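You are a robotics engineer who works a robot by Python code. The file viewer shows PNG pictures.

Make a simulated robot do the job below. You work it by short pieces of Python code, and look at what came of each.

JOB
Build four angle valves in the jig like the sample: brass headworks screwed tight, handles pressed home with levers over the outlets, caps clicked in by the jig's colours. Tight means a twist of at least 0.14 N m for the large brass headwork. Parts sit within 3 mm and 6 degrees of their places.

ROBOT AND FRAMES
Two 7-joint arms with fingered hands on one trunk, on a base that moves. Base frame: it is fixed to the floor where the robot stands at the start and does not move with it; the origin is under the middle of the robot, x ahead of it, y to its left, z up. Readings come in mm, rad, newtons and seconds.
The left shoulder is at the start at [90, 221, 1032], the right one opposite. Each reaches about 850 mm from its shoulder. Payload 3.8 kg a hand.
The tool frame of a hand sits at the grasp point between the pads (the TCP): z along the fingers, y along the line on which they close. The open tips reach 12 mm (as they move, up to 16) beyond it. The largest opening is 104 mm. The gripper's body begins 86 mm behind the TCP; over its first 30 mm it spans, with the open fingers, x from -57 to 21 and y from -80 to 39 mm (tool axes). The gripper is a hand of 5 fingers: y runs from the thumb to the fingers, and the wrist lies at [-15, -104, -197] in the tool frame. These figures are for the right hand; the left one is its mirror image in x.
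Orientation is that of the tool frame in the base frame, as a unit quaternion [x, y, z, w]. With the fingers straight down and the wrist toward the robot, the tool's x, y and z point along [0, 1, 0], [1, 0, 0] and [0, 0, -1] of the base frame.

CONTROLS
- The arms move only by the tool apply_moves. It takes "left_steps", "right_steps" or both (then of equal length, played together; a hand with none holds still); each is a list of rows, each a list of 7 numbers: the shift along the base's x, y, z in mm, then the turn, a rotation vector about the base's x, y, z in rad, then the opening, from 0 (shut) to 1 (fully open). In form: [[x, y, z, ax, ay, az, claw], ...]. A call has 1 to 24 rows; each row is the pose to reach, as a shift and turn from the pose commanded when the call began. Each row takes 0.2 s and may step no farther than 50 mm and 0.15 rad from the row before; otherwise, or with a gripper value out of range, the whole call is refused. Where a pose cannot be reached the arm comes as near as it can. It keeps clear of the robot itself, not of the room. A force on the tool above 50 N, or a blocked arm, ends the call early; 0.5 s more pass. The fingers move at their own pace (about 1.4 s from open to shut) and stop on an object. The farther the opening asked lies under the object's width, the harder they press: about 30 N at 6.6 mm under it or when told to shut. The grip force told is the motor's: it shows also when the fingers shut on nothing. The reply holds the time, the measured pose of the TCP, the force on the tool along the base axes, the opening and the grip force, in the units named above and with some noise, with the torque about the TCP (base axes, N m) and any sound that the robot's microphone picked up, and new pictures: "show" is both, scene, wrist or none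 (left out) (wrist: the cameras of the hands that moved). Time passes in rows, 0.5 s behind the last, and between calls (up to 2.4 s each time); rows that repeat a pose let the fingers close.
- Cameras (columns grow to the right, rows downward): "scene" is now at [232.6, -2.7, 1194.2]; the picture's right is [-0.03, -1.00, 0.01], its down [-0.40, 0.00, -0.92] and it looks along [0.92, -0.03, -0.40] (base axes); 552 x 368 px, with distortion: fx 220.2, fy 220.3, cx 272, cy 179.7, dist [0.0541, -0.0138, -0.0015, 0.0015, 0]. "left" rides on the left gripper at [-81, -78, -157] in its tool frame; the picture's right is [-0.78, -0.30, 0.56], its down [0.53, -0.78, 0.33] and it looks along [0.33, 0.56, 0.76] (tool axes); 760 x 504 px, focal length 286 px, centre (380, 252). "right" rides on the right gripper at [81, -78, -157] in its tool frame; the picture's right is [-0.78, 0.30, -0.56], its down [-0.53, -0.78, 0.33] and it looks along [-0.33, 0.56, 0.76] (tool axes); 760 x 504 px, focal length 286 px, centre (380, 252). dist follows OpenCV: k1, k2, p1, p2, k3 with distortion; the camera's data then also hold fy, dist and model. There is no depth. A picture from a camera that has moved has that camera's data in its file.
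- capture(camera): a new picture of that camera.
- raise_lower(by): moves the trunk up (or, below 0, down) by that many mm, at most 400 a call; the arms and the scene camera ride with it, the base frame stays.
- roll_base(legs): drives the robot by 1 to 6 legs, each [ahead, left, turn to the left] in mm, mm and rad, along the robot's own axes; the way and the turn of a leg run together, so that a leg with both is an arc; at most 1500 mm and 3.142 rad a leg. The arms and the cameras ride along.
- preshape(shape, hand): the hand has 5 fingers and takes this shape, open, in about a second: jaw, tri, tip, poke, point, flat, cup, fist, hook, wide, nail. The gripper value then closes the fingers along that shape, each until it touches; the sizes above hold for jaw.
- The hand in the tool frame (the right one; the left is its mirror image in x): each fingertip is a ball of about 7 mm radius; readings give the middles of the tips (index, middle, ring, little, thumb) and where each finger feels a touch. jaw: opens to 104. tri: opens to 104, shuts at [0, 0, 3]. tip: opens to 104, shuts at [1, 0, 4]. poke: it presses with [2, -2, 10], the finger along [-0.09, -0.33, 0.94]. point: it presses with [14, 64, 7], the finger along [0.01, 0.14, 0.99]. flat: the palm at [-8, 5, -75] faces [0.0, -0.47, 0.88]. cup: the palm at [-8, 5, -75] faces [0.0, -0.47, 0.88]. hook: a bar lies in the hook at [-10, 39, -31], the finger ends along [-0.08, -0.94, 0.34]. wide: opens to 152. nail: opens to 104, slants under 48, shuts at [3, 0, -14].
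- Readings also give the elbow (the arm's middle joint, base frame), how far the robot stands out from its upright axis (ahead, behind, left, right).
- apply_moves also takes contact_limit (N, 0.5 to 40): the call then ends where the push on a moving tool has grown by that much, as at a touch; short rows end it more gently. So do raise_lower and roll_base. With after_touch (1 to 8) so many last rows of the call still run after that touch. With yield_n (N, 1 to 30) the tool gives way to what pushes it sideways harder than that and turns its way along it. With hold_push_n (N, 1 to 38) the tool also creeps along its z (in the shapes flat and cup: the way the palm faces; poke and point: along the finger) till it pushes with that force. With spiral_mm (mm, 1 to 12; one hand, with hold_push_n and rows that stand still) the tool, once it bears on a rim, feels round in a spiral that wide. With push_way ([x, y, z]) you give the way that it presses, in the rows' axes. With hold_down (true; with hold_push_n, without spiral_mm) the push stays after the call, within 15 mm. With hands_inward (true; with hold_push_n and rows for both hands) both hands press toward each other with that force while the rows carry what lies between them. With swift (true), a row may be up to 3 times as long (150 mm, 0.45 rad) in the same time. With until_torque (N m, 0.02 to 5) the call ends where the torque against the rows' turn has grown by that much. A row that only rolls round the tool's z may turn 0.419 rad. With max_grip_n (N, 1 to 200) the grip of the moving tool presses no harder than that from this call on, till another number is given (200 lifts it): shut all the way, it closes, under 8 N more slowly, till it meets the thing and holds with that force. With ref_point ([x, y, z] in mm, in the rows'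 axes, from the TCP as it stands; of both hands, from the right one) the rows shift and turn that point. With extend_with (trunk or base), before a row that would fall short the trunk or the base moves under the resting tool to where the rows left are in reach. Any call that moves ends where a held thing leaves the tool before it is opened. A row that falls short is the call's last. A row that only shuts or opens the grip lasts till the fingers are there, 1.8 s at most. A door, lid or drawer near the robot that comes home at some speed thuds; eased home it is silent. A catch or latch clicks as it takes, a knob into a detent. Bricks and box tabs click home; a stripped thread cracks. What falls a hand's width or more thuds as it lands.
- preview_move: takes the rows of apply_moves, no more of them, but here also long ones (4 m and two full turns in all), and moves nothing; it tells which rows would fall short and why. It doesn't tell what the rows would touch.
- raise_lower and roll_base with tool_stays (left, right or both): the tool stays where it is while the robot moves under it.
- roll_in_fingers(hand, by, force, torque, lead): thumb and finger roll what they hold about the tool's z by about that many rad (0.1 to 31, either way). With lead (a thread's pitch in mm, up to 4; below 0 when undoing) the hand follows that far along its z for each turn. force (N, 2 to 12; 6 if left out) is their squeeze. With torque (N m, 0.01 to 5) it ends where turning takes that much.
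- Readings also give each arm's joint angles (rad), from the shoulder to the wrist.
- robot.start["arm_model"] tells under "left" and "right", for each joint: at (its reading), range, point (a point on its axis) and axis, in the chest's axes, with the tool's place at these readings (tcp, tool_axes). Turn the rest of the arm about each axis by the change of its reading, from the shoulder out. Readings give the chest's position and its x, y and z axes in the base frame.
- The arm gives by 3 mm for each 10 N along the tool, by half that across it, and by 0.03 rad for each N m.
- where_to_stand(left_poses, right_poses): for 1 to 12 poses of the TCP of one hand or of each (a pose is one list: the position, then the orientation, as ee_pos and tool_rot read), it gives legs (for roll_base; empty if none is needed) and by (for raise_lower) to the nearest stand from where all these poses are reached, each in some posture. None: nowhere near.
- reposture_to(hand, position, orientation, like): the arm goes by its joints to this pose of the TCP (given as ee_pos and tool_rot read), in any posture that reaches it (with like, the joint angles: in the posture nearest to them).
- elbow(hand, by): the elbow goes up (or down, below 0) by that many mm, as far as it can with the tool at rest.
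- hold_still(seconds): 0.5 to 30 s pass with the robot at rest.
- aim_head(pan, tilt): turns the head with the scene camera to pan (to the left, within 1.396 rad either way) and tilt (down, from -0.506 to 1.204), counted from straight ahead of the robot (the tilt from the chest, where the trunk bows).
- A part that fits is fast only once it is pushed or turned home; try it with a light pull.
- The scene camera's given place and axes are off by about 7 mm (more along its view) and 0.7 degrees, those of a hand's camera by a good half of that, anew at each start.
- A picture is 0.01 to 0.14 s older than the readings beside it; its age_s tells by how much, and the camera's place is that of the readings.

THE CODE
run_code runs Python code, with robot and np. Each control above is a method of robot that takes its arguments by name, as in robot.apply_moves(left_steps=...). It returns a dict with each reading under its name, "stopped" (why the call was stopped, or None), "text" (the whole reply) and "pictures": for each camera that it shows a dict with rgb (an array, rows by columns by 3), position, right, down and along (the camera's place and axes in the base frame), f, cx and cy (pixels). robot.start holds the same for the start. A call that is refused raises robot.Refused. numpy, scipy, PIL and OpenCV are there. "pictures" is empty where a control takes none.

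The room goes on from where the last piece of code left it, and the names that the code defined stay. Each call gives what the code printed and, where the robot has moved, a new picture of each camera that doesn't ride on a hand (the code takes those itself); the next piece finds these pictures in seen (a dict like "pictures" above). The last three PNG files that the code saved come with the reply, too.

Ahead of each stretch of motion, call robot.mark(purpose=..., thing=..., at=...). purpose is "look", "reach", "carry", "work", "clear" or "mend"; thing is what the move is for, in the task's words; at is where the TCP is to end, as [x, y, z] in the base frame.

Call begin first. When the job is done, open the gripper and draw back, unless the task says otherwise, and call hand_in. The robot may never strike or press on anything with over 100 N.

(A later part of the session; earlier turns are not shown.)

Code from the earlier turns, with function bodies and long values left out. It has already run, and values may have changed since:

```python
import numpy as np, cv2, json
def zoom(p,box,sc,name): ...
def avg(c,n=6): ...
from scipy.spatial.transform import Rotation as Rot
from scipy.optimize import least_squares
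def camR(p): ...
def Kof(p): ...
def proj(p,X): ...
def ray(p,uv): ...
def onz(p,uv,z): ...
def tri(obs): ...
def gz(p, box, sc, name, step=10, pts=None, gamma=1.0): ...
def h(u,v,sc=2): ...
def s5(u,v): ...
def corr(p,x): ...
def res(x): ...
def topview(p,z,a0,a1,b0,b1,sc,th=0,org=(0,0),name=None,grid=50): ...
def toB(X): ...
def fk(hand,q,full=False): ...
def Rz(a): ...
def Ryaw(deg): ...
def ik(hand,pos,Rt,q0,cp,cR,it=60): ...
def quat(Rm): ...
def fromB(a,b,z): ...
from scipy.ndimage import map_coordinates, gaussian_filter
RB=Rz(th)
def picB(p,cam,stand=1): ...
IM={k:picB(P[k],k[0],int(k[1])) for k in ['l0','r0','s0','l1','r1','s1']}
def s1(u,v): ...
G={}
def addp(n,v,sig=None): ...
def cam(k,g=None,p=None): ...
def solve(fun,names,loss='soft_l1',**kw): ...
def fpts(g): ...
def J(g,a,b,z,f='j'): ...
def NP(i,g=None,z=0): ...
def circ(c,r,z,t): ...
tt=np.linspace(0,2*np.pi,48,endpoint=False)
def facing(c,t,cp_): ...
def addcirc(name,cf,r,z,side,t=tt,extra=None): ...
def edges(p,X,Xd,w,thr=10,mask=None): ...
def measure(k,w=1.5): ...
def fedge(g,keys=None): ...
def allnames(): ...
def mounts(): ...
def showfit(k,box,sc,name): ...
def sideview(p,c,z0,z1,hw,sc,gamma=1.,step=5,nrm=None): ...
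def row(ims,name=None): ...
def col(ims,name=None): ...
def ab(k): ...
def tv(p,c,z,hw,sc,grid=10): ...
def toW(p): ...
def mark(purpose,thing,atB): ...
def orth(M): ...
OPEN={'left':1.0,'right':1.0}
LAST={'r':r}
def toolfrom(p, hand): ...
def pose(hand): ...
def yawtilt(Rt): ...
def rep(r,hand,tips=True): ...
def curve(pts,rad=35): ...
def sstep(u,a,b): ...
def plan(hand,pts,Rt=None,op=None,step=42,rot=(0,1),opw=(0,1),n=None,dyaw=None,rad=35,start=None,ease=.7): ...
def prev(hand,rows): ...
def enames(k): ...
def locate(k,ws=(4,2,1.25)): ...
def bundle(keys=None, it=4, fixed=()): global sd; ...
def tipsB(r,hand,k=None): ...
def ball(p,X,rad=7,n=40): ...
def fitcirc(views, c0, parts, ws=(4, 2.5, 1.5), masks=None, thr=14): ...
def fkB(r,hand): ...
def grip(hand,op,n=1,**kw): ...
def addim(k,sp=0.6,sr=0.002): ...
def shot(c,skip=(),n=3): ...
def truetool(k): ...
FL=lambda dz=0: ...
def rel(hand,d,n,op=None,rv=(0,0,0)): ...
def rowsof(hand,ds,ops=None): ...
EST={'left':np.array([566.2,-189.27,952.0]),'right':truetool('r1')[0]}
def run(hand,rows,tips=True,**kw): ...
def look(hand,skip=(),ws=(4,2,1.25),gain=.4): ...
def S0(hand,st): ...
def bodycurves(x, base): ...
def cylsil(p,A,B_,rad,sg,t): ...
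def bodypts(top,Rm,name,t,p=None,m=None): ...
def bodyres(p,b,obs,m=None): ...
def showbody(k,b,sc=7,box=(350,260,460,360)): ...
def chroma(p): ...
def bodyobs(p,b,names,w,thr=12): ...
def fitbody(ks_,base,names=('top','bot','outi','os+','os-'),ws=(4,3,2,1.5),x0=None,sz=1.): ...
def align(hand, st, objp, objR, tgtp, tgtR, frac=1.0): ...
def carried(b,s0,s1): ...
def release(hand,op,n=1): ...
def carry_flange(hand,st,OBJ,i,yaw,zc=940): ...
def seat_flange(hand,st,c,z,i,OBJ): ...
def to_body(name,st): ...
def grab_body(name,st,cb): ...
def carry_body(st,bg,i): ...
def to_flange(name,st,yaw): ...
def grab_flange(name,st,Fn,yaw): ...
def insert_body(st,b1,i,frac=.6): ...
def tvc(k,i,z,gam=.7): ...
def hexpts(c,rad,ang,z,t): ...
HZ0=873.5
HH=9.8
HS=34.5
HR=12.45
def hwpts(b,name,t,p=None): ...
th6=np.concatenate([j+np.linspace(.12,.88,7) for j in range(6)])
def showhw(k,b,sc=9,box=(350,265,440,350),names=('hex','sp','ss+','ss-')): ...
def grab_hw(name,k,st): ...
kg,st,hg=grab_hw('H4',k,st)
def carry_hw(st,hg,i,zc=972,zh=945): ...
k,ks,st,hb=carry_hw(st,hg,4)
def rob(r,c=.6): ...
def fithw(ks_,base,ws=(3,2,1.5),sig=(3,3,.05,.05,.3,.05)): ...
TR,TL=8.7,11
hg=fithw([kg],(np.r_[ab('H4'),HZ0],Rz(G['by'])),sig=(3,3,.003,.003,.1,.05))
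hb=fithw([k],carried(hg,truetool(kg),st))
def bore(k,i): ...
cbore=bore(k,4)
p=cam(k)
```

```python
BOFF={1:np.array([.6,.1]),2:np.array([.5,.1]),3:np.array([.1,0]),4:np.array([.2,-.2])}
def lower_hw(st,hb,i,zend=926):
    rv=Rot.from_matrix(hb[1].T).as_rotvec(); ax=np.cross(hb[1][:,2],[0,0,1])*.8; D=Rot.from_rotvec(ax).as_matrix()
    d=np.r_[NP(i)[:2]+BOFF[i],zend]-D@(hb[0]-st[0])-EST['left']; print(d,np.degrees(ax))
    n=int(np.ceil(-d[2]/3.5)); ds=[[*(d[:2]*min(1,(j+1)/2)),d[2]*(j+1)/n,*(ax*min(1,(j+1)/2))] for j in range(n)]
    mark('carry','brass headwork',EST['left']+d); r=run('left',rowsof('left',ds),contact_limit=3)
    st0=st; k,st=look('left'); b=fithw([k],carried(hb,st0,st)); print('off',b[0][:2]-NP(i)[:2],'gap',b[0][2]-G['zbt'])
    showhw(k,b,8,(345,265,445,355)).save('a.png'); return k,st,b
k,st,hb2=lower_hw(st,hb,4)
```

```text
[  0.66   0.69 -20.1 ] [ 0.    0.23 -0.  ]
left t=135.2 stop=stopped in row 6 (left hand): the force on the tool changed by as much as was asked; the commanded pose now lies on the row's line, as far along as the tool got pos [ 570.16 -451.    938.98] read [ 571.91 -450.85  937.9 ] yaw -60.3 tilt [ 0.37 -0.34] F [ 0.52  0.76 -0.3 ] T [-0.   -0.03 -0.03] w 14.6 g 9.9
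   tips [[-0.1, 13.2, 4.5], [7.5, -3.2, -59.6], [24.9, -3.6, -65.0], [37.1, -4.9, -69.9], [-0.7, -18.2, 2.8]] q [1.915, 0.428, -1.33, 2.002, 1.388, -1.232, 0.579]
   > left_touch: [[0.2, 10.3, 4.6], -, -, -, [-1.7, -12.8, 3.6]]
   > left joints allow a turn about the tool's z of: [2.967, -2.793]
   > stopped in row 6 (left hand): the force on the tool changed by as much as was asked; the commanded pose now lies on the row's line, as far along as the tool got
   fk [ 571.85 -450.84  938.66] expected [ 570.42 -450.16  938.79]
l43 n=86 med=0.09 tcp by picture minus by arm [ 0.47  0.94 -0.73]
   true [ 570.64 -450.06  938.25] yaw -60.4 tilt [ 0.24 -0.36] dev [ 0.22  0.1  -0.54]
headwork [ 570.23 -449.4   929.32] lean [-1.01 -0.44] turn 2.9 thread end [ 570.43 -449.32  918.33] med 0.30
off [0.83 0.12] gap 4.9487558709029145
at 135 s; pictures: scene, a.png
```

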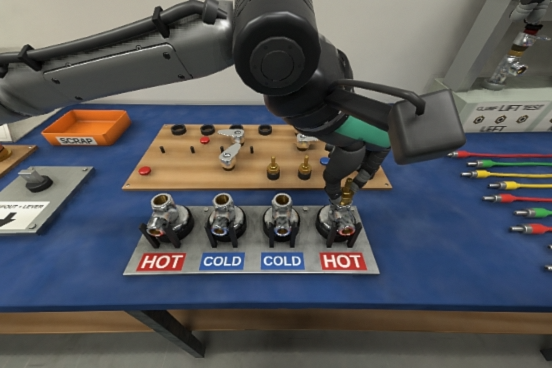

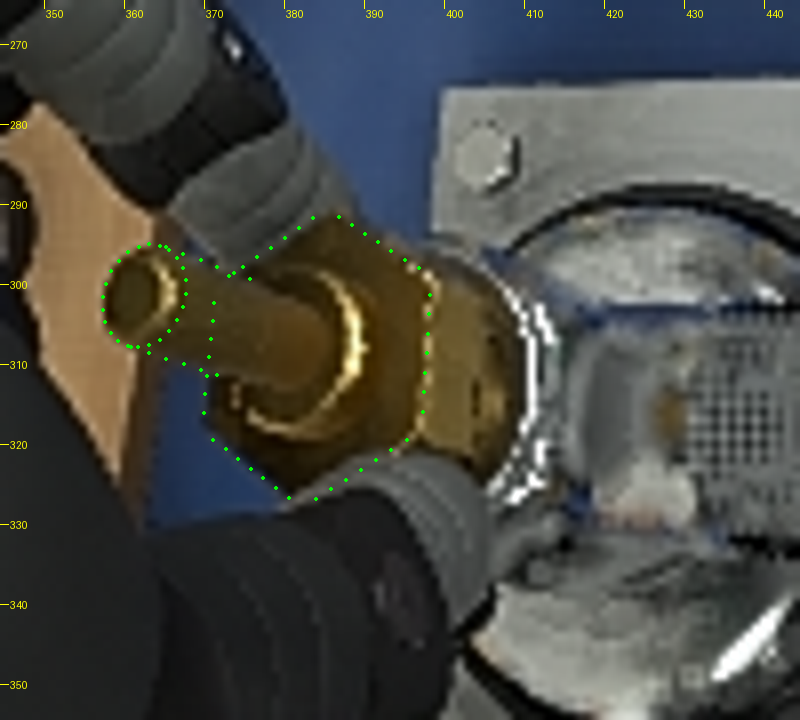

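```python
mark('work','brass headwork',EST['left']-[0,0,1.5])
r=robot.roll_in_fingers(hand='left',by=6.3,force=8,torque=0.2,lead=1.5); p_,_=rep(r,'left'); EST['left'][2]=(p_[2]+fkB(r,'left')[2])/2; OPEN['left']=r['left_grip_width']/104
k,st=look('left'); ks=shot('scene'); locate(ks)
u=proj(cam(ks),hb2[0])[0].astype(int)
row([gz(IM[k],(345,265,445,355),8,None),gz(IM[ks],(u[0]-36,u[1]-36,u[0]+36,u[1]+36),10,None)],'a.png')
```

```text
left t=157.6 stop=None pos [ 570.42 -451.05  937.22] read [ 570.82 -449.01  936.1 ] yaw -60.3 tilt [ 0.25 -0.31] F [-0.43  0.28  0.6 ] T [-0.    0.04  0.02] w 24.3 g 0.0
   tips [[-1.4, 19.7, 4.7], [7.6, -2.7, -50.7], [25.1, -5.2, -59.5], [35.7, -6.2, -64.9], [0.7, -22.6, 3.5]] q [1.913, 0.428, -1.333, 2.005, 1.382, -1.23, 0.583]
   > fingers rolled: 6.353
   > strokes: 11
l44 n=87 med=0.12 tcp by picture minus by arm [-0.2   0.75 -0.8 ]
   true [ 570.21 -450.3   936.43] yaw -60.3 tilt [ 0.09 -0.22] dev [-0.3  -0.18 -0.67]
s15 n=386 med=0.10
at 158 s; pictures: scene, a.png
```

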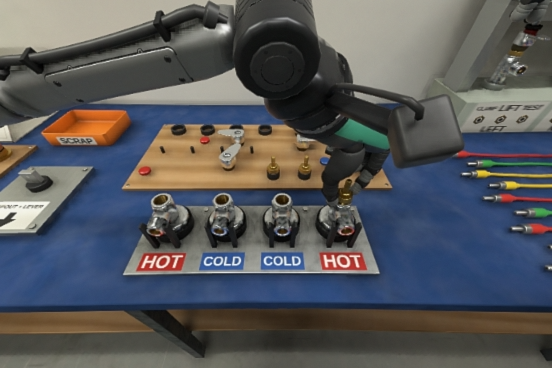

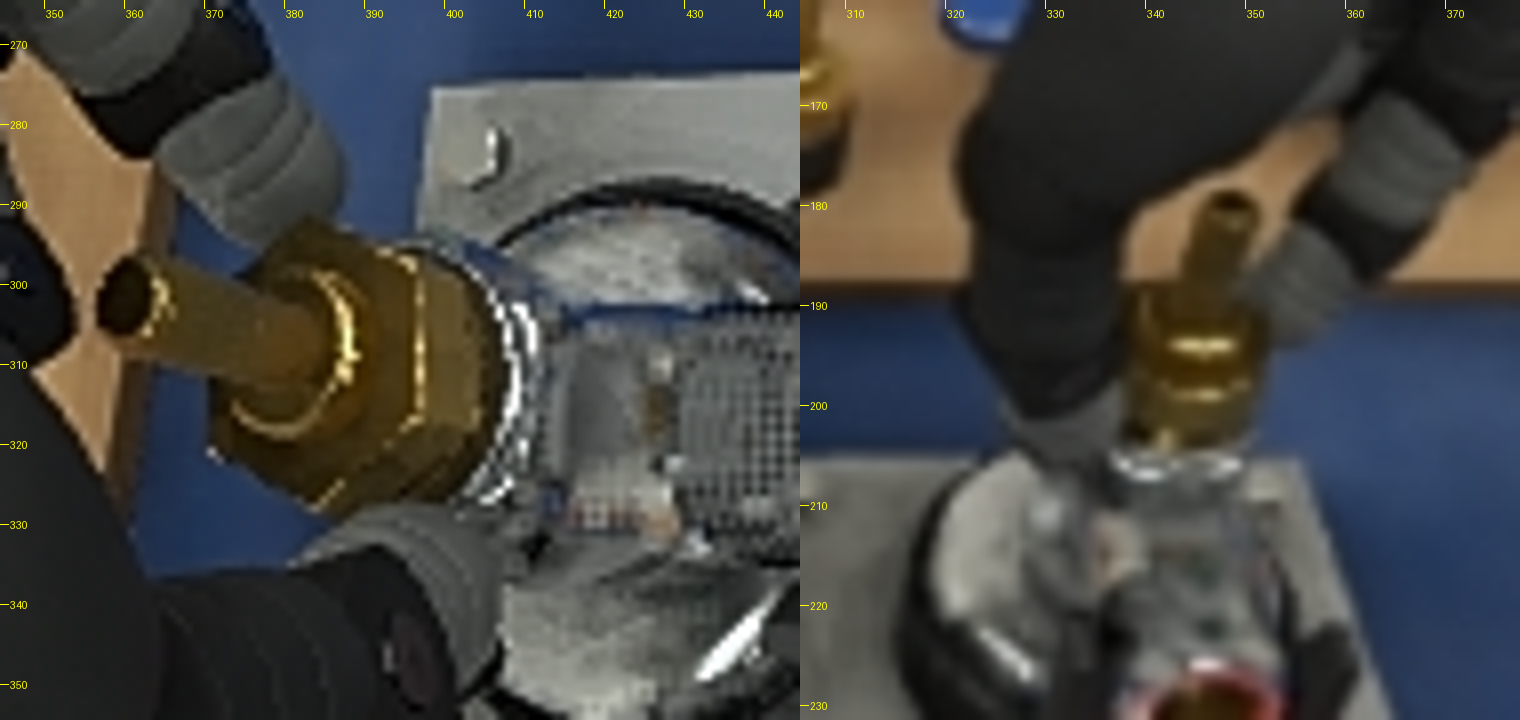

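```python
def hwheight(ks_,i,z0,xy=None,free=False):
    xy=NP(i)[:2]+BOFF[i] if xy is None else xy; best=None; p=cam(ks_[0]); im=p['rgb'].astype(np.float32)
    gm=np.sqrt(sum(cv2.Sobel(im[...,c],cv2.CV_32F,1,0)**2+cv2.Sobel(im[...,c],cv2.CV_32F,0,1)**2 for c in range(3))); gm=np.minimum(gm,250)
    for z in np.arange(z0-3,z0+3.1,.5):
        for a in np.arange(0,60,3):
            b=(np.r_[xy,z],Rz(np.radians(a))); uv=np.concatenate([proj(p,hwpts(b,'hex',th6)),proj(p,hwpts(b,'sp',tt[::3]))])
            sc=map_coordinates(gm,uv[:,::-1].T,order=1).mean()
            if best is None or sc>best[0]: best=(sc,b)
    b=fithw(ks_,best[1],ws=(2,1.5),sig=(.4,.4,.005,.005,.3,3) if free else (.02,.02,.002,.002,.3,3)); print('  gap %.2f'%(b[0][2]-G['zbt'])); return b
h0=hwheight(['l43'],4,929); h1=hwheight([k],4,928); hwheight([k,ks],4,928,free=True)
row([showhw('l43',h0,8,(345,265,445,355)),showhw(k,h1,8,(345,265,445,355))],'a.png')
```

```text
headwork [ 569.6  -449.72  929.66] lean [-0.01  0.04] turn 2.7 thread end [ 569.61 -449.73  918.66] med 0.40
  gap 5.29
headwork [ 569.61 -449.71  928.1 ] lean [0.02 0.17] turn 11.8 thread end [ 569.6  -449.75  917.1 ] med 0.37
  gap 3.72
headwork [ 570.33 -449.66  927.15] lean [-0.02  0.16] turn 10.8 thread end [ 570.33 -449.69  916.15] med 0.26
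  gap 2.77
at 158 s; pictures: a.png
```

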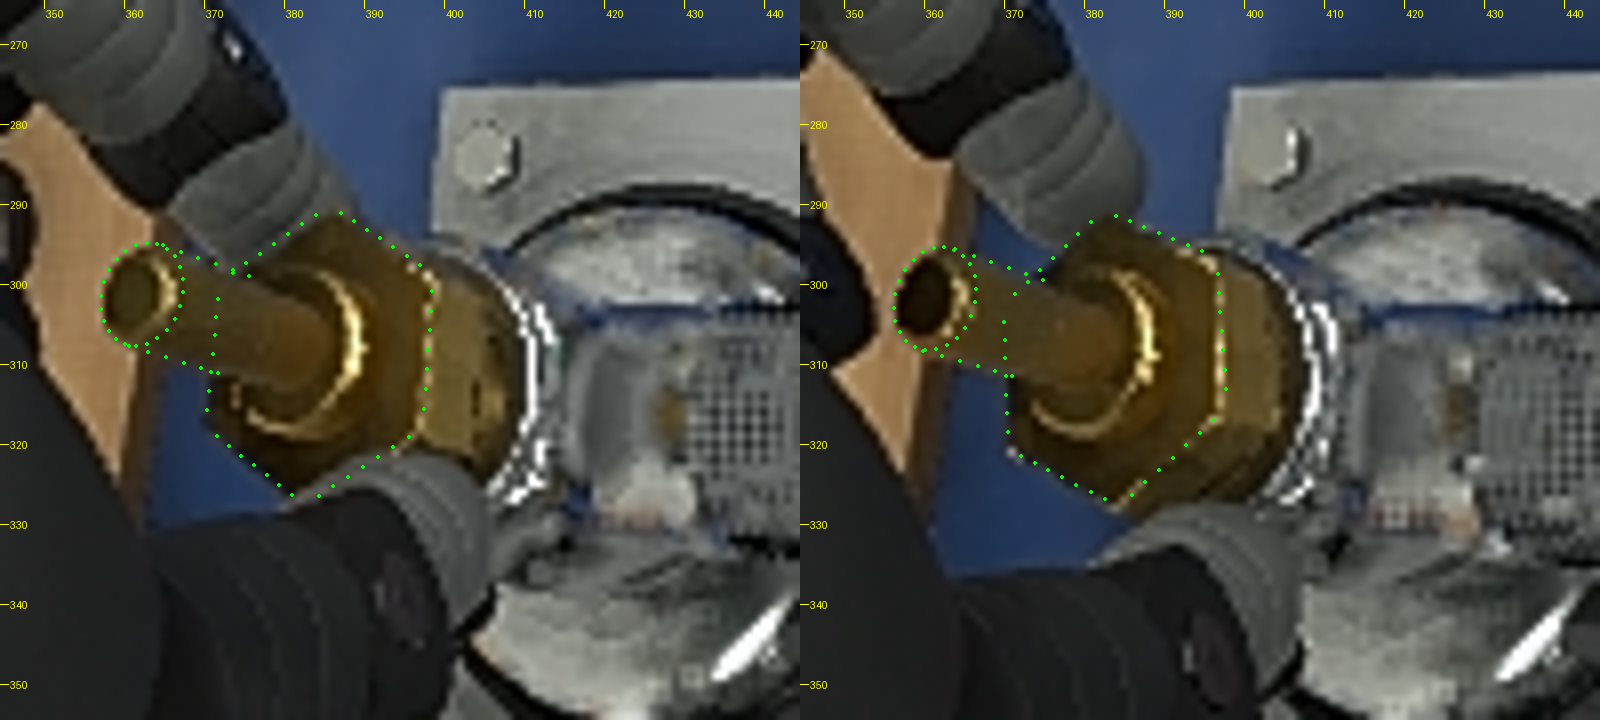

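```python
def roll(by,torque=.2,force=8):
    mark('work','brass headwork',EST['left']-[0,0,min(by/6.28*1.5,5)])
    r=robot.roll_in_fingers(hand='left',by=by,force=force,torque=torque,lead=1.5); p_,_=rep(r,'left'); EST['left'][2]=(p_[2]+fkB(r,'left')[2])/2; OPEN['left']=r['left_grip_width']/104
    return r
r=roll(20)
k,st=look('left'); ks=shot('scene'); locate(ks)
h1=hwheight([k],4,925.5); hwheight([k,ks],4,925.5,free=True)
u=proj(cam(ks),hb2[0])[0].astype(int)
row([showhw(k,h1,8,(345,265,445,355)),gz(IM[ks],(u[0]-36,u[1]-30,u[0]+36,u[1]+42),10,None)],'a.png')
```

```text
left t=255.1 stop=None pos [ 563.45 -446.13  941.89] read [ 564.69 -446.55  941.7 ] yaw -174.6 tilt [-1.43 -0.45] F [ 1.06 -0.32 -0.2 ] T [-0.01 -0.04 -0.04] w 43.2 g 0.1
   tips [[-0.3, 28.2, 3.8], [8.2, -4.2, -47.6], [24.7, -7.0, -54.6], [35.7, -8.2, -62.0], [0.4, -29.8, 2.3]] q [1.819, -0.072, -1.194, 1.127, 2.086, -2.009, -1.6]
   > left_mean force: [-0.08, 0.51, 0.88]
   > right_mean force: [0.19, -0.04, 0.04]
   > fingers rolled: 17.837
   > strokes: 27
l45 n=80 med=0.08 tcp by picture minus by arm [ 2.13  0.29 -0.02]
   true [ 565.58 -445.84  941.88] yaw -174.6 tilt [-1.36 -0.32] dev [-4.81  4.36  0.13]
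s16 n=352 med=0.13
headwork [ 569.6  -449.73  924.13] lean [ 0.02 -0.03] turn 53.2 thread end [ 569.6  -449.72  913.13] med 0.53
  gap -0.24
headwork [ 569.57 -449.86  923.62] lean [ 0.15 -0.12] turn 57.5 thread end [ 569.54 -449.84  912.62] med 0.47
  gap -0.76
at 255 s; pictures: scene, a.png
```

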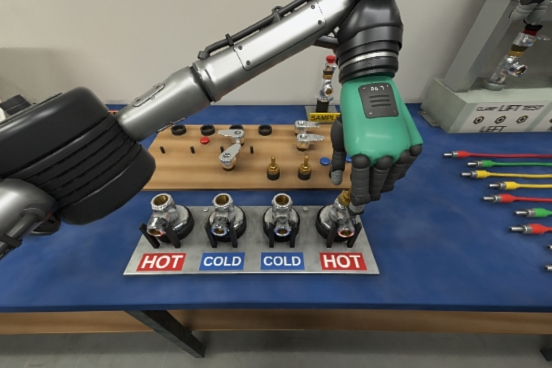

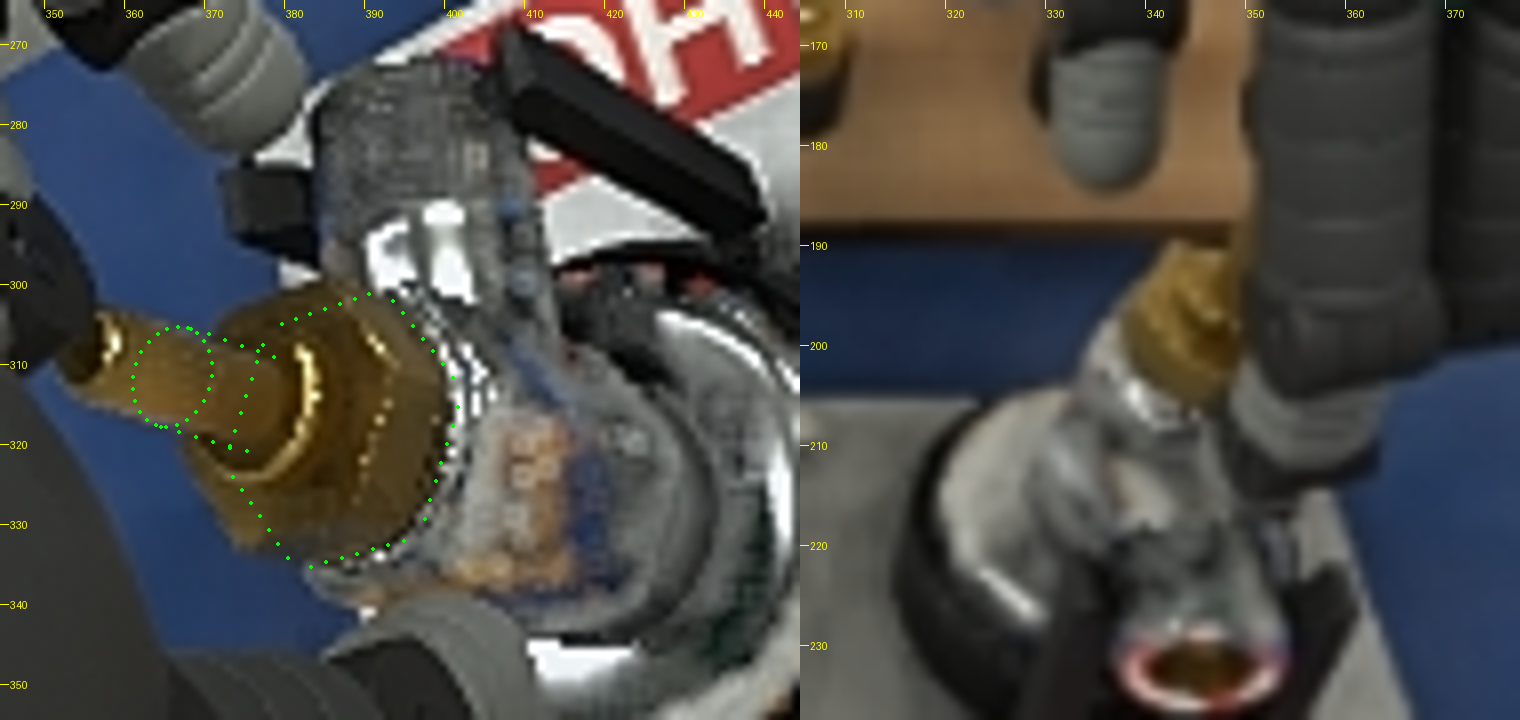

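```python
print(r['text'])
showfit(k,(0,0,760,504),2,'a.png')
kr=shot('right',skip=('F',)); 
row([gz(IM[kr],(0,200,220,400),4,None),gz(IM[ks],(250,150,400,280),6,None,gamma=.7)],'b.png')
```

```text
time: 255.1
left_ee_pos: [690.5, -203.7, 941.7]
left_tool_rot: [0.855, -0.519, -0.004, 0.012]
left_ft_force: [1.1, 0.1, -0.2]
left_mean force: [-0.08, 0.51, 0.88]
left_wrist_torque: [0.0, -0.04, -0.04]
left_grip_width: 43.2
left_grasp_force: 0.1
left_shape: tip
left_fingertips: [[-0.3, 28.2, 3.8], [8.2, -4.2, -47.6], [24.7, -7.0, -54.6], [35.7, -8.2, -62.0], [0.4, -29.8, 2.3]]
left_joint angles: [1.819, -0.072, -1.194, 1.127, 2.086, -2.009, -1.6]
left_elbow: [555.9, 35.0, 1038.4]
right_ee_pos: [792.1, -350.0, 1118.9]
right_tool_rot: [0.564, 0.826, 0.0, 0.0]
right_ft_force: [-0.1, -0.6, 0.1]
right_mean force: [0.19, -0.04, 0.04]
right_wrist_torque: [0.01, -0.02, 0.02]
right_grip_width: 102.1
right_grasp_force: 0.0
right_shape: tri
right_fingertips: [[7.8, 58.2, 3.0], [-9.4, 58.1, 3.3], [-25.0, -8.6, -55.4], [-35.7, -7.5, -61.8], [-0.1, -60.0, 2.9]]
right_joint angles: [1.894, 1.07, -0.668, 1.97, -1.703, 2.0, -2.398]
right_elbow: [661.3, -608.2, 1068.3]
trunk travel left (down, up): [-127.0, 329.0]
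robot x, y, heading: [266.6, -264.1, 0.37]
stands out: [586.0, 392.0, 355.0, 547.0]
chest position: [311.5, -246.0, 1046.4]
chest axes: [[0.8951, 0.3489, -0.2777], [-0.3631, 0.9318, 0.0001], [0.2588, 0.1007, 0.9607]]
head pan, tilt: [0.0, 0.497]
fingers rolled: 17.837
strokes: 27
at 255 s; pictures: a.png, b.png
```

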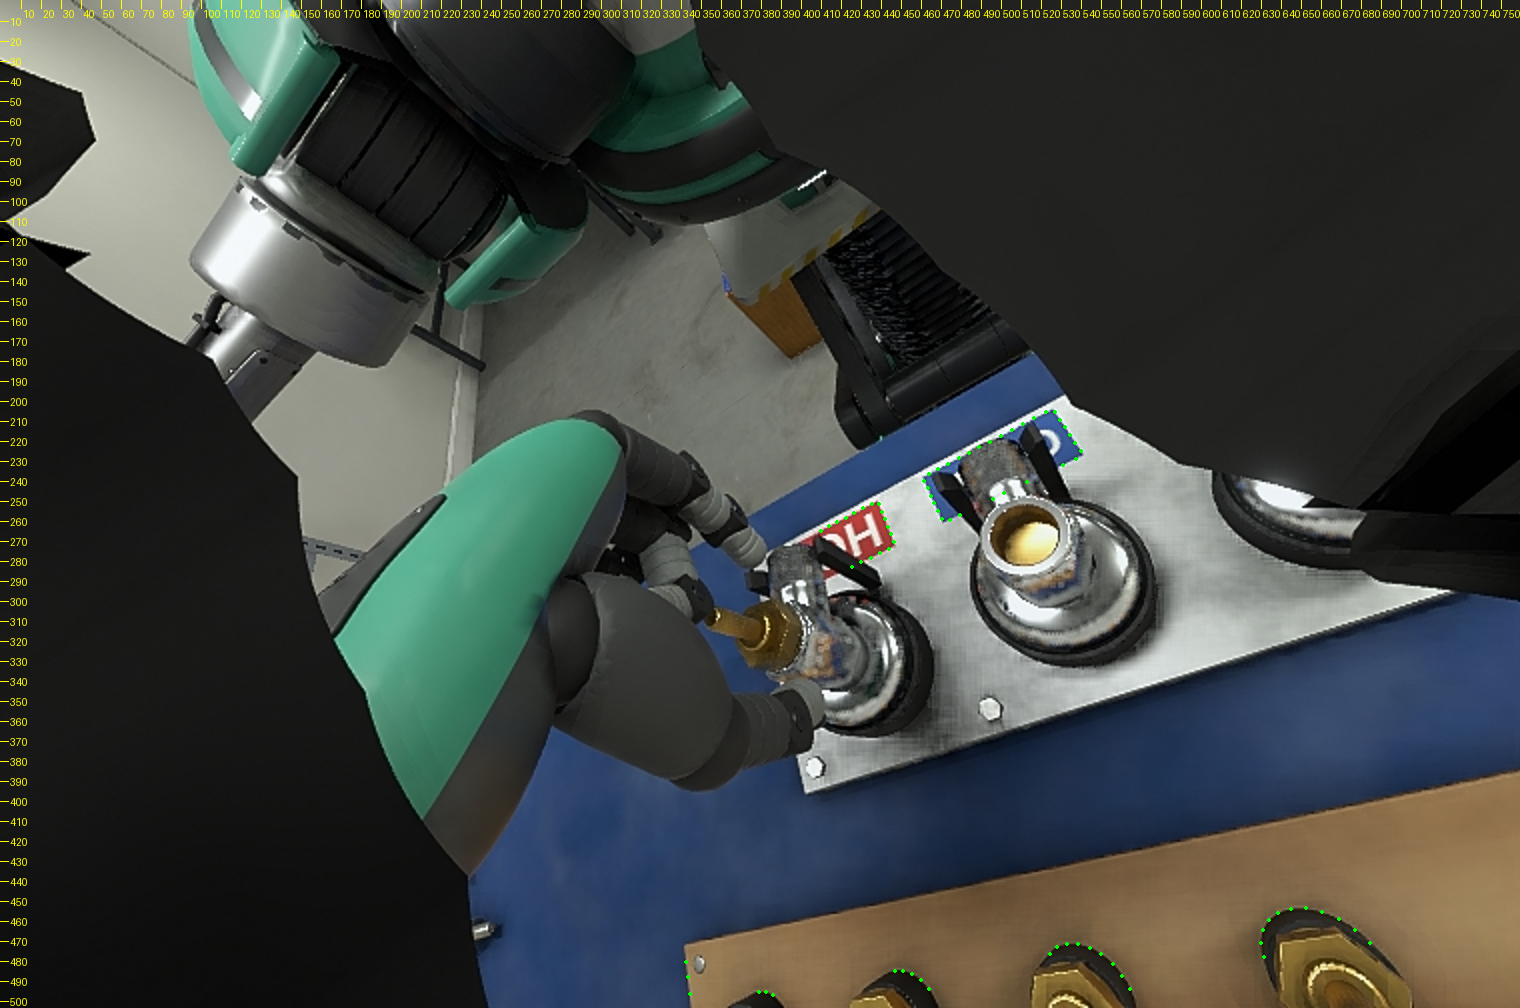

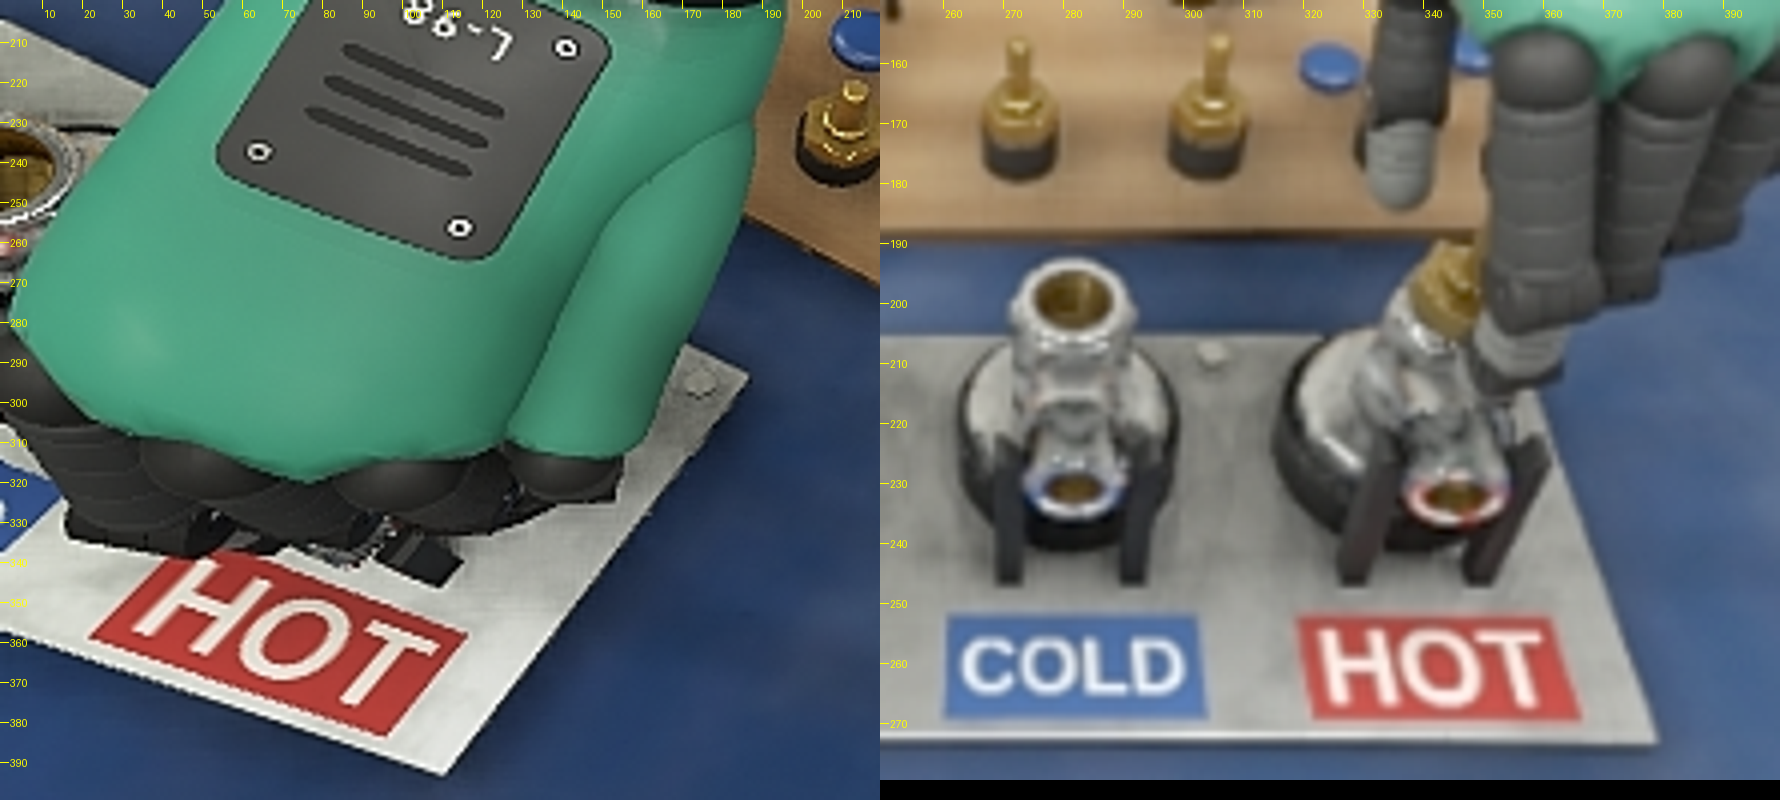

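```python
def hwsearch(ks_,i,leans,zs,angs=np.arange(0,60,6)):
    ps=[cam(k_) for k_ in ks_]; gms=[]
    for p in ps:
        im=p['rgb'].astype(np.float32); gms.append(np.minimum(np.sqrt(sum(cv2.Sobel(im[...,c],cv2.CV_32F,1,0)**2+cv2.Sobel(im[...,c],cv2.CV_32F,0,1)**2 for c in range(3))),200))
    out=[]
    for la in leans:
      for lb in leans:
        Rm=Rot.from_rotvec(np.radians([-lb,la,0])).as_matrix()
        for z in zs:
          for a in angs:
            b=(np.r_[NP(i)[:2],870]+Rm[:,2]*(z-870),Rm@Rz(np.radians(a))); X=np.concatenate([hwpts(b,'hex',th6),hwpts(b,'col',tt[::3])])
            out.append((map_coordinates(gms[0],proj(ps[0],X)[:,::-1].T,order=1).mean(),la,lb,z,a,b))
    out.sort(key=lambda x:-x[0]); return out
o_=hwsearch([k],4,np.arange(-8,3,1.),[925,928]); print([x[:5] for x in o_[:5]])
# direct triangulation of the collar and of the outlet's mouth
print('collar',tri([(cam(k),(376.3,315.6)),(cam(ks),(345.6,195.2))]))
print('outlet mouth by scene at a=530',[ (lambda d,p:p+d*(530-p[0])/d[0])(ray(cam(ks),uv),cam(ks)['position']) for uv in [(345.6,232.0),(281.5,230.6)]])
hb_=fithw([k],o_[0][5],ws=(2,1.5),sig=(2,2,.05,.05,.3,.3))
u=proj(cam(ks),hb2[0])[0].astype(int)
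row([showhw(k,hb_,8,(345,265,445,355)),showhw(ks,hb_,10,(u[0]-36,u[1]-30,u[0]+36,u[1]+42))],'a.png')
```

```text
[(np.float32(155.01666), np.float64(-3.0), np.float64(-5.0), 925, np.int64(54)), (np.float32(153.38148), np.float64(-3.0), np.float64(-5.0), 925, np.int64(0)), (np.float32(152.77768), np.float64(-3.0), np.float64(-5.0), 925, np.int64(48)), (np.float32(148.95412), np.float64(-3.0), np.float64(-5.0), 925, np.int64(6)), (np.float32(147.53358), np.float64(-3.0), np.float64(-5.0), 925, np.int64(42))]
collar (array([ 566.53, -452.66,  937.92]), [[3.2, -1.2], [1.6, -0.7]])
outlet mouth by scene at a=530 [array([ 530.  , -449.6 ,  902.48]), array([ 530.  , -362.45,  906.09])]
headwork [ 566.91 -453.65  924.77] lean [-4.58 -6.7 ] turn 53.6 thread end [ 567.79 -452.36  913.88] med 0.24
at 255 s; pictures: a.png
```

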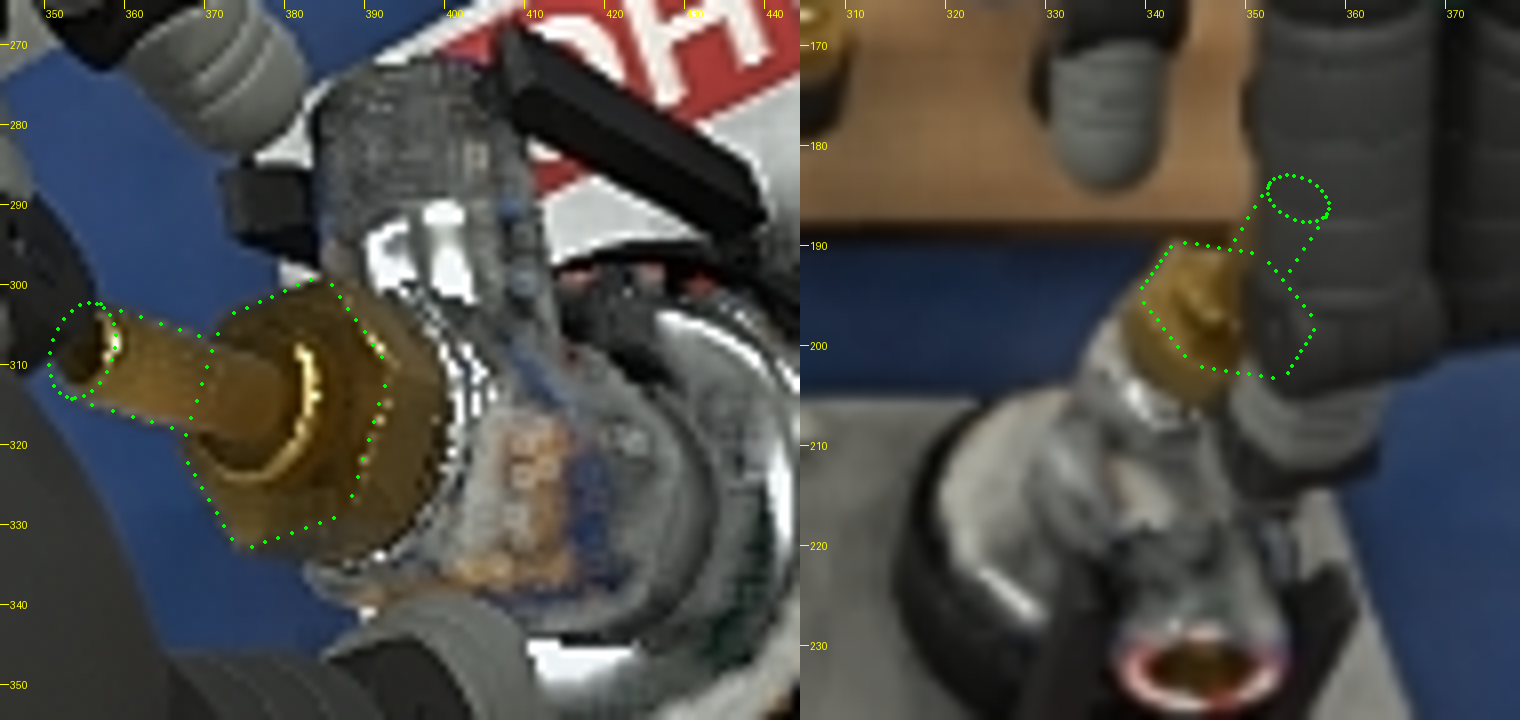

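```python
t=robot.preview_move(left_steps=[[0,0,0,0,0,0,.42]])['text']; print(t)
import re
def cmdpose(hand):
    t=robot.preview_move(**{hand+'_steps':[[0,0,0,0,0,0,OPEN[hand]]]})['text']
    T=np.array(json.loads(t.split('(base frame):')[1].split('\n')[0]))@RB; A=np.array(LAST['r'][hand+'_fingertips'])
    Rm,_=Rot.align_vectors(T-T.mean(0),A-A.mean(0)); Rm=Rm.as_matrix(); return T.mean(0)-Rm@A.mean(0),Rm
cp_,cR_=cmdpose('left'); print(cp_,yawtilt(cR_), st[0], fkB(r,'left'))
```

```text
every row is in reach
left fingertips at the last pose, as now bent (base frame): [[665.0, -217.0, 939.0], [699.0, -208.0, 989.0], [710.0, -222.0, 997.0], [716.0, -231.0, 1004.0], [718.0, -190.0, 938.0]]
[ 564.86 -446.88  941.84] (np.float64(-174.5135224964507), array([-1.71, -0.51])) [ 565.58 -445.84  941.88] [ 565.04 -448.21  941.6 ]
at 255 s; pictures: scene
```

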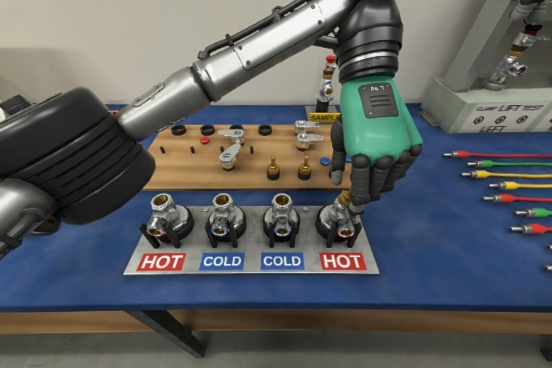

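```python
def prevpose(hand,rows):
    t=robot.preview_move(**{hand+'_steps':rows})['text']
    T=np.array(json.loads(t.split('(base frame):')[1].split('\n')[0]))@RB; A=np.array(LAST['r'][hand+'_fingertips'])
    Rm,_=Rot.align_vectors(T-T.mean(0),A-A.mean(0)); Rm=Rm.as_matrix(); print(t.split('\n')[0],T.mean(0)-Rm@A.mean(0),yawtilt(Rm)); return T.mean(0)-Rm@A.mean(0),Rm
for a in (0.5,1.0,1.9): prevpose('left',[[0,0,0,0,0,a*(j+1)/8,.42] for j in range(8)])
```

```text
every row is in reach [ 564.93 -447.28  941.79] (np.float64(-145.5910877590891), array([-0.96, -1.21]))
every row is in reach [ 565.11 -446.89  941.91] (np.float64(-117.71677469182085), array([-0.74, -1.41]))
every row is in reach [ 565.65 -447.16  941.89] (np.float64(-65.74269045889385), array([ 1.06, -1.77]))
at 255 s; pictures: scene
```

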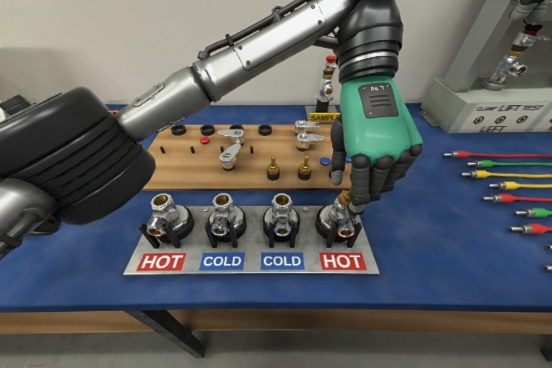

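```python
EST['left']=np.array([565.4,-446.6,941.85]); OPEN['left']=.42
hc=hb_[0]+5*hb_[1][:,2]; tgt=np.r_[hc[:2],933.6]
rows=plan('left',[np.r_[hc[:2],942],tgt],-66.4,.4,start=S0('left',st),rad=3); assert 'every row' in prev('left',rows)
mark('mend','brass headwork',tgt); r=run('left',rows)
k,st=look('left',gain=.6); ks=shot('scene'); locate(ks)
hb_=fithw([k,ks],hb_,ws=(3,2,1.5),sig=(2,2,.05,.05,.3,1))
row([showhw(k,hb_,8,(345,265,445,355)),showhw(ks,hb_,10,(u[0]-36,u[1]-30,u[0]+36,u[1]+42))],'a.png')
```

```text
preview: 17 every row is in reach
left fingertips at the last pose, as now bent (base frame): [[716.0, -231.0, 930.0], [698.0, -202.0, 981.0], [708.0, -188.0, 989.0], [715.0, -179.0, 996.0], [674.0, -189.0, 931.0]]
left t=259.0 stop=None pos [ 563.84 -455.91  932.92] read [ 566.46 -454.48  932.8 ] yaw -66.3 tilt [0.14 0.04] F [-1.56 -0.13 -0.2 ] T [ 0.01 -0.01  0.02] w 42.1 g 0.1
   tips [[0.5, 28.0, 3.6], [8.2, -4.2, -47.6], [24.7, -7.0, -54.6], [35.7, -8.2, -62.0], [0.1, -28.8, 2.5]] q [2.145, 0.447, -1.55, 1.984, 1.587, -1.011, 0.476]
   > left joints allow a turn about the tool's z of: [2.967, -2.967]
   fk [ 566.29 -454.04  933.25] expected [ 566.51 -454.23  933.6 ]
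l46 n=87 med=0.11 tcp by picture minus by arm [1.59 1.23 0.32]
   true [ 565.43 -454.68  933.25] yaw -66.3 tilt [0.01 0.12] dev [-1.08 -0.45 -0.35]
s17 n=413 med=0.17
headwork [ 567.14 -454.41  923.38] lean [-1.32 -4.34] turn 54.6 thread end [ 567.39 -453.58  912.42] med 0.31
at 259 s; pictures: scene, a.png
```

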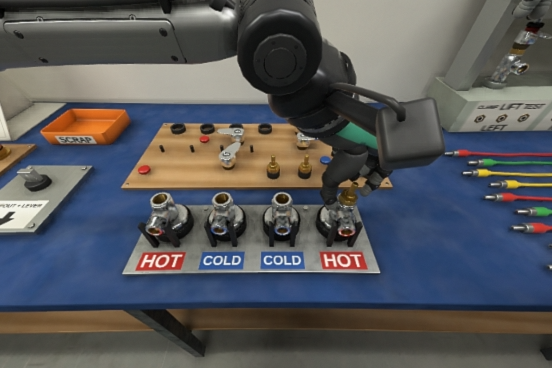

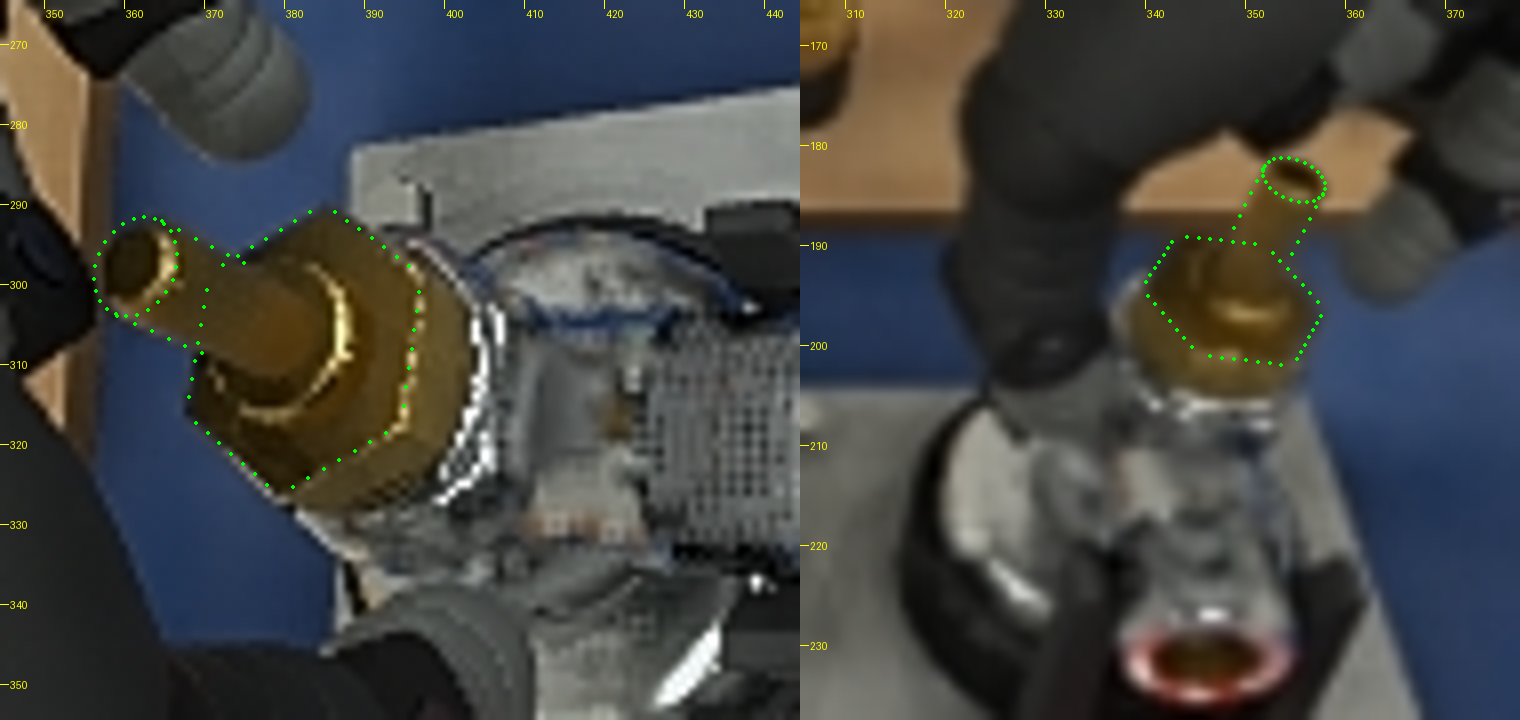

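```python
mark('mend','valve body',np.r_[NP(4)[:2],933.4])
d0=np.array([1.0,0.1,0])
r=run('left',rowsof('left',[d0,d0,d0],[.4,0,0]),max_grip_n=25)
d1=np.r_[NP(4)[:2]-(hb_[0]+5*hb_[1][:,2])[:2],0.3]; print(d1)
r=run('left',rel('left',d1,3,rv=(0,0,np.radians(3)))+rel('left',d1,1,rv=(0,0,np.radians(3)))*2,contact_limit=12)
k,st=look('left'); ks=shot('scene'); locate(ks)
hb_=fithw([k,ks],(np.r_[NP(4)[:2],924],Rz(np.radians(57))),ws=(3,2,1.5),sig=(2,2,.05,.05,.3,1))
row([showhw(k,hb_,8,(345,265,445,355)),showhw(ks,hb_,10,(u[0]-36,u[1]-30,u[0]+36,u[1]+42))],'a.png')
```

```text
left t=260.9 stop=None pos [ 566.65 -455.3   933.7 ] read [ 567.74 -454.78  933.7 ] yaw -66.4 tilt [-0.07 -0.04] F [ 0.41 -0.06  1.  ] T [ 0.01 -0.03  0.  ] w 16.0 g 9.3
   tips [[-1.3, 13.1, 3.8], [7.1, -2.4, -51.5], [24.6, -6.4, -59.0], [37.3, -8.1, -64.3], [0.1, -17.6, 2.7]] q [2.142, 0.445, -1.548, 1.977, 1.593, -1.012, 0.468]
   > left_mean force: [0.46, 0.39, 0.89]
   > left_touch: [[-1.0, 8.7, 5.3], -, -, -, [0.2, -14.2, 4.0]]
   > right_mean force: [0.21, -0.14, 0.26]
   > left joints allow a turn about the tool's z of: [2.967, -2.967]
   fk [ 567.09 -454.39  933.51] expected [ 566.87 -454.4   933.39]
[2.38 5.27 0.3 ]
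left t=262.4 stop=None pos [ 568.37 -450.56  933.8 ] read [ 569.55 -449.47  933.4 ] yaw -63.4 tilt [ 0.16 -0.01] F [ 0.39 -2.53  1.4 ] T [-0.13 -0.02 -0.03] w 13.5 g 21.8
   tips [[-1.3, 13.1, 3.8], [8.1, -2.9, -56.0], [25.5, -4.7, -62.3], [37.3, -5.7, -69.2], [-0.3, -17.3, 3.3]] q [2.154, 0.461, -1.555, 1.998, 1.562, -1.019, 0.534]
   > left_mean force: [2.52, -2.11, 0.64]
   > left_touch: [[-0.6, 9.9, 4.8], -, -, -, [0.1, -12.9, 2.6]]
   > right_mean force: [-0.26, -0.08, -0.06]
   > left joints allow a turn about the tool's z of: [2.967, -2.793]
   fk [ 569.7  -449.18  934.14] expected [ 569.24 -449.13  933.69]
l47 n=92 med=0.13 tcp by picture minus by arm [-0.06  0.68  0.21]
   true [ 568.31 -449.88  934.01] yaw -63.4 tilt [0.04 0.03] dev [-0.94 -0.74  0.32]
s18 n=404 med=0.16
headwork [ 569.51 -449.    922.64] lean [-0.48  0.59] turn 61.1 thread end [ 569.61 -449.12  911.65] med 0.32
at 262 s; pictures: scene, a.png
```

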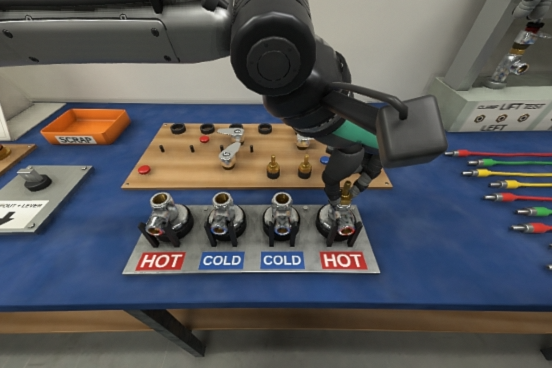

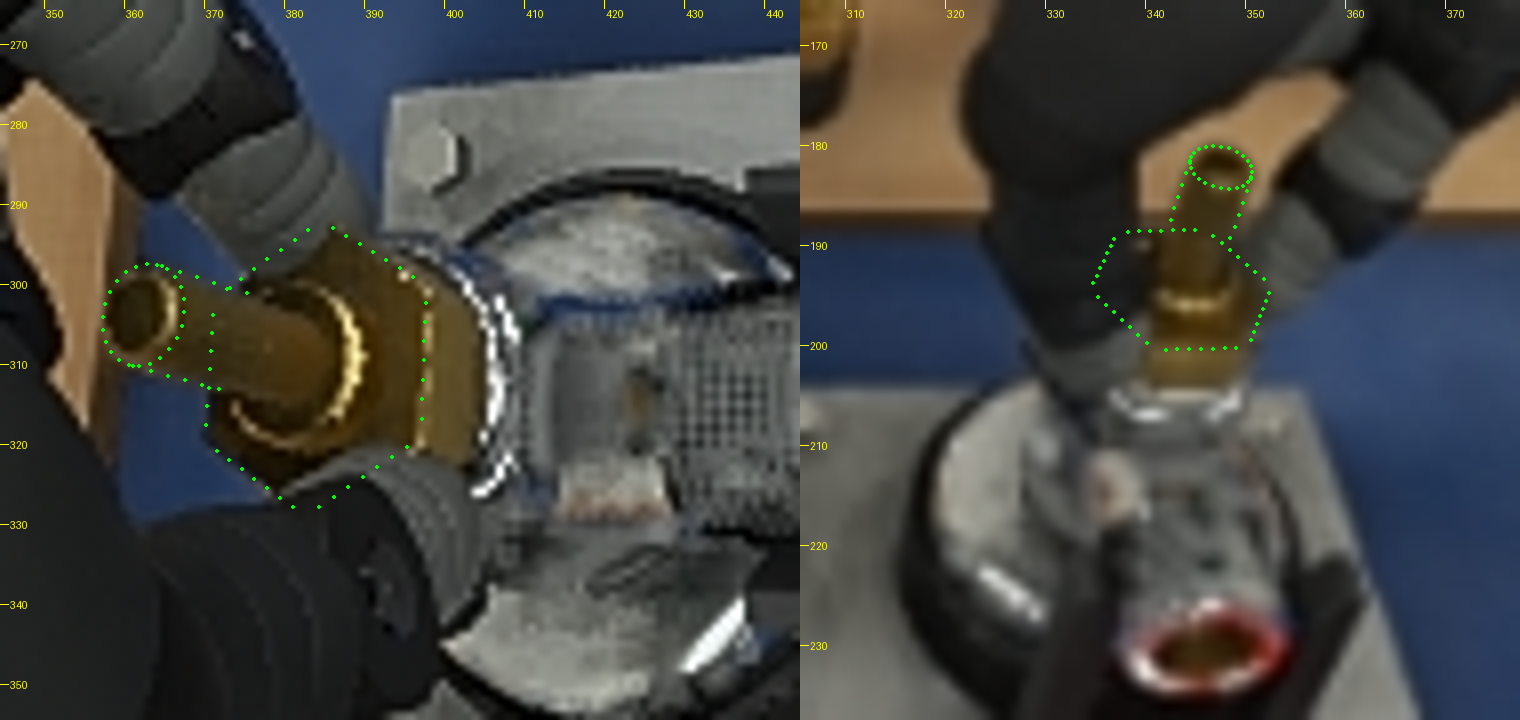

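```python
mark('work','brass headwork',EST['left'])
r=run('left',rel('left',[0,0,0],14,rv=(0,0,-.56)),until_torque=0.2)
k,st=look('left',gain=0); ks=shot('scene'); locate(ks)
hb2=fithw([k,ks],hb_,ws=(3,2,1.5),sig=(2,2,.05,.05,.3,1))
row([showhw(k,hb2,8,(345,265,445,355)),showhw(ks,hb2,10,(u[0]-36,u[1]-30,u[0]+36,u[1]+42))],'a.png')
```

```text
left t=265.2 stop=stopped in row 10 (left hand): the torque grew by the amount asked; the commanded pose is now the measured one pos [ 568.76 -450.23  933.43] read [ 569.83 -450.12  933.7 ] yaw -84.4 tilt [-0.06 -0.26] F [ 0.48 -4.18 -0.2 ] T [-0.12 -0.03  0.18] w 11.3 g 25.2
   tips [[-0.3, 14.1, 5.2], [8.1, -3.2, -57.9], [25.7, -3.7, -65.0], [37.2, -5.2, -71.1], [-6.2, -14.9, 3.1]] q [2.032, 0.456, -1.473, 1.885, 1.787, -1.035, -0.014]
   > left_touch: [[-1.3, 11.2, 4.6], -, -, -, [-4.2, -10.3, 2.8]]
   > left joints allow a turn about the tool's z of: [2.618, -3.142]
   > stopped in row 10 (left hand): the torque grew by the amount asked; the commanded pose is now the measured one
   fk [ 568.93 -449.71  934.78] expected [ 568.87 -449.43  933.82]
l48 n=95 med=0.06 tcp by picture minus by arm [0.03 0.3  1.  ]
   true [ 568.8  -449.93  934.42] yaw -84.4 tilt [ 0.1  -0.36] dev [-0.07 -0.5   0.61]
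s19 n=374 med=0.11
headwork [ 567.91 -446.52  922.83] lean [ 2.37 -4.5 ] turn 66.0 thread end [ 567.45 -445.66  911.88] med 0.44
at 265 s; pictures: scene, a.png
```

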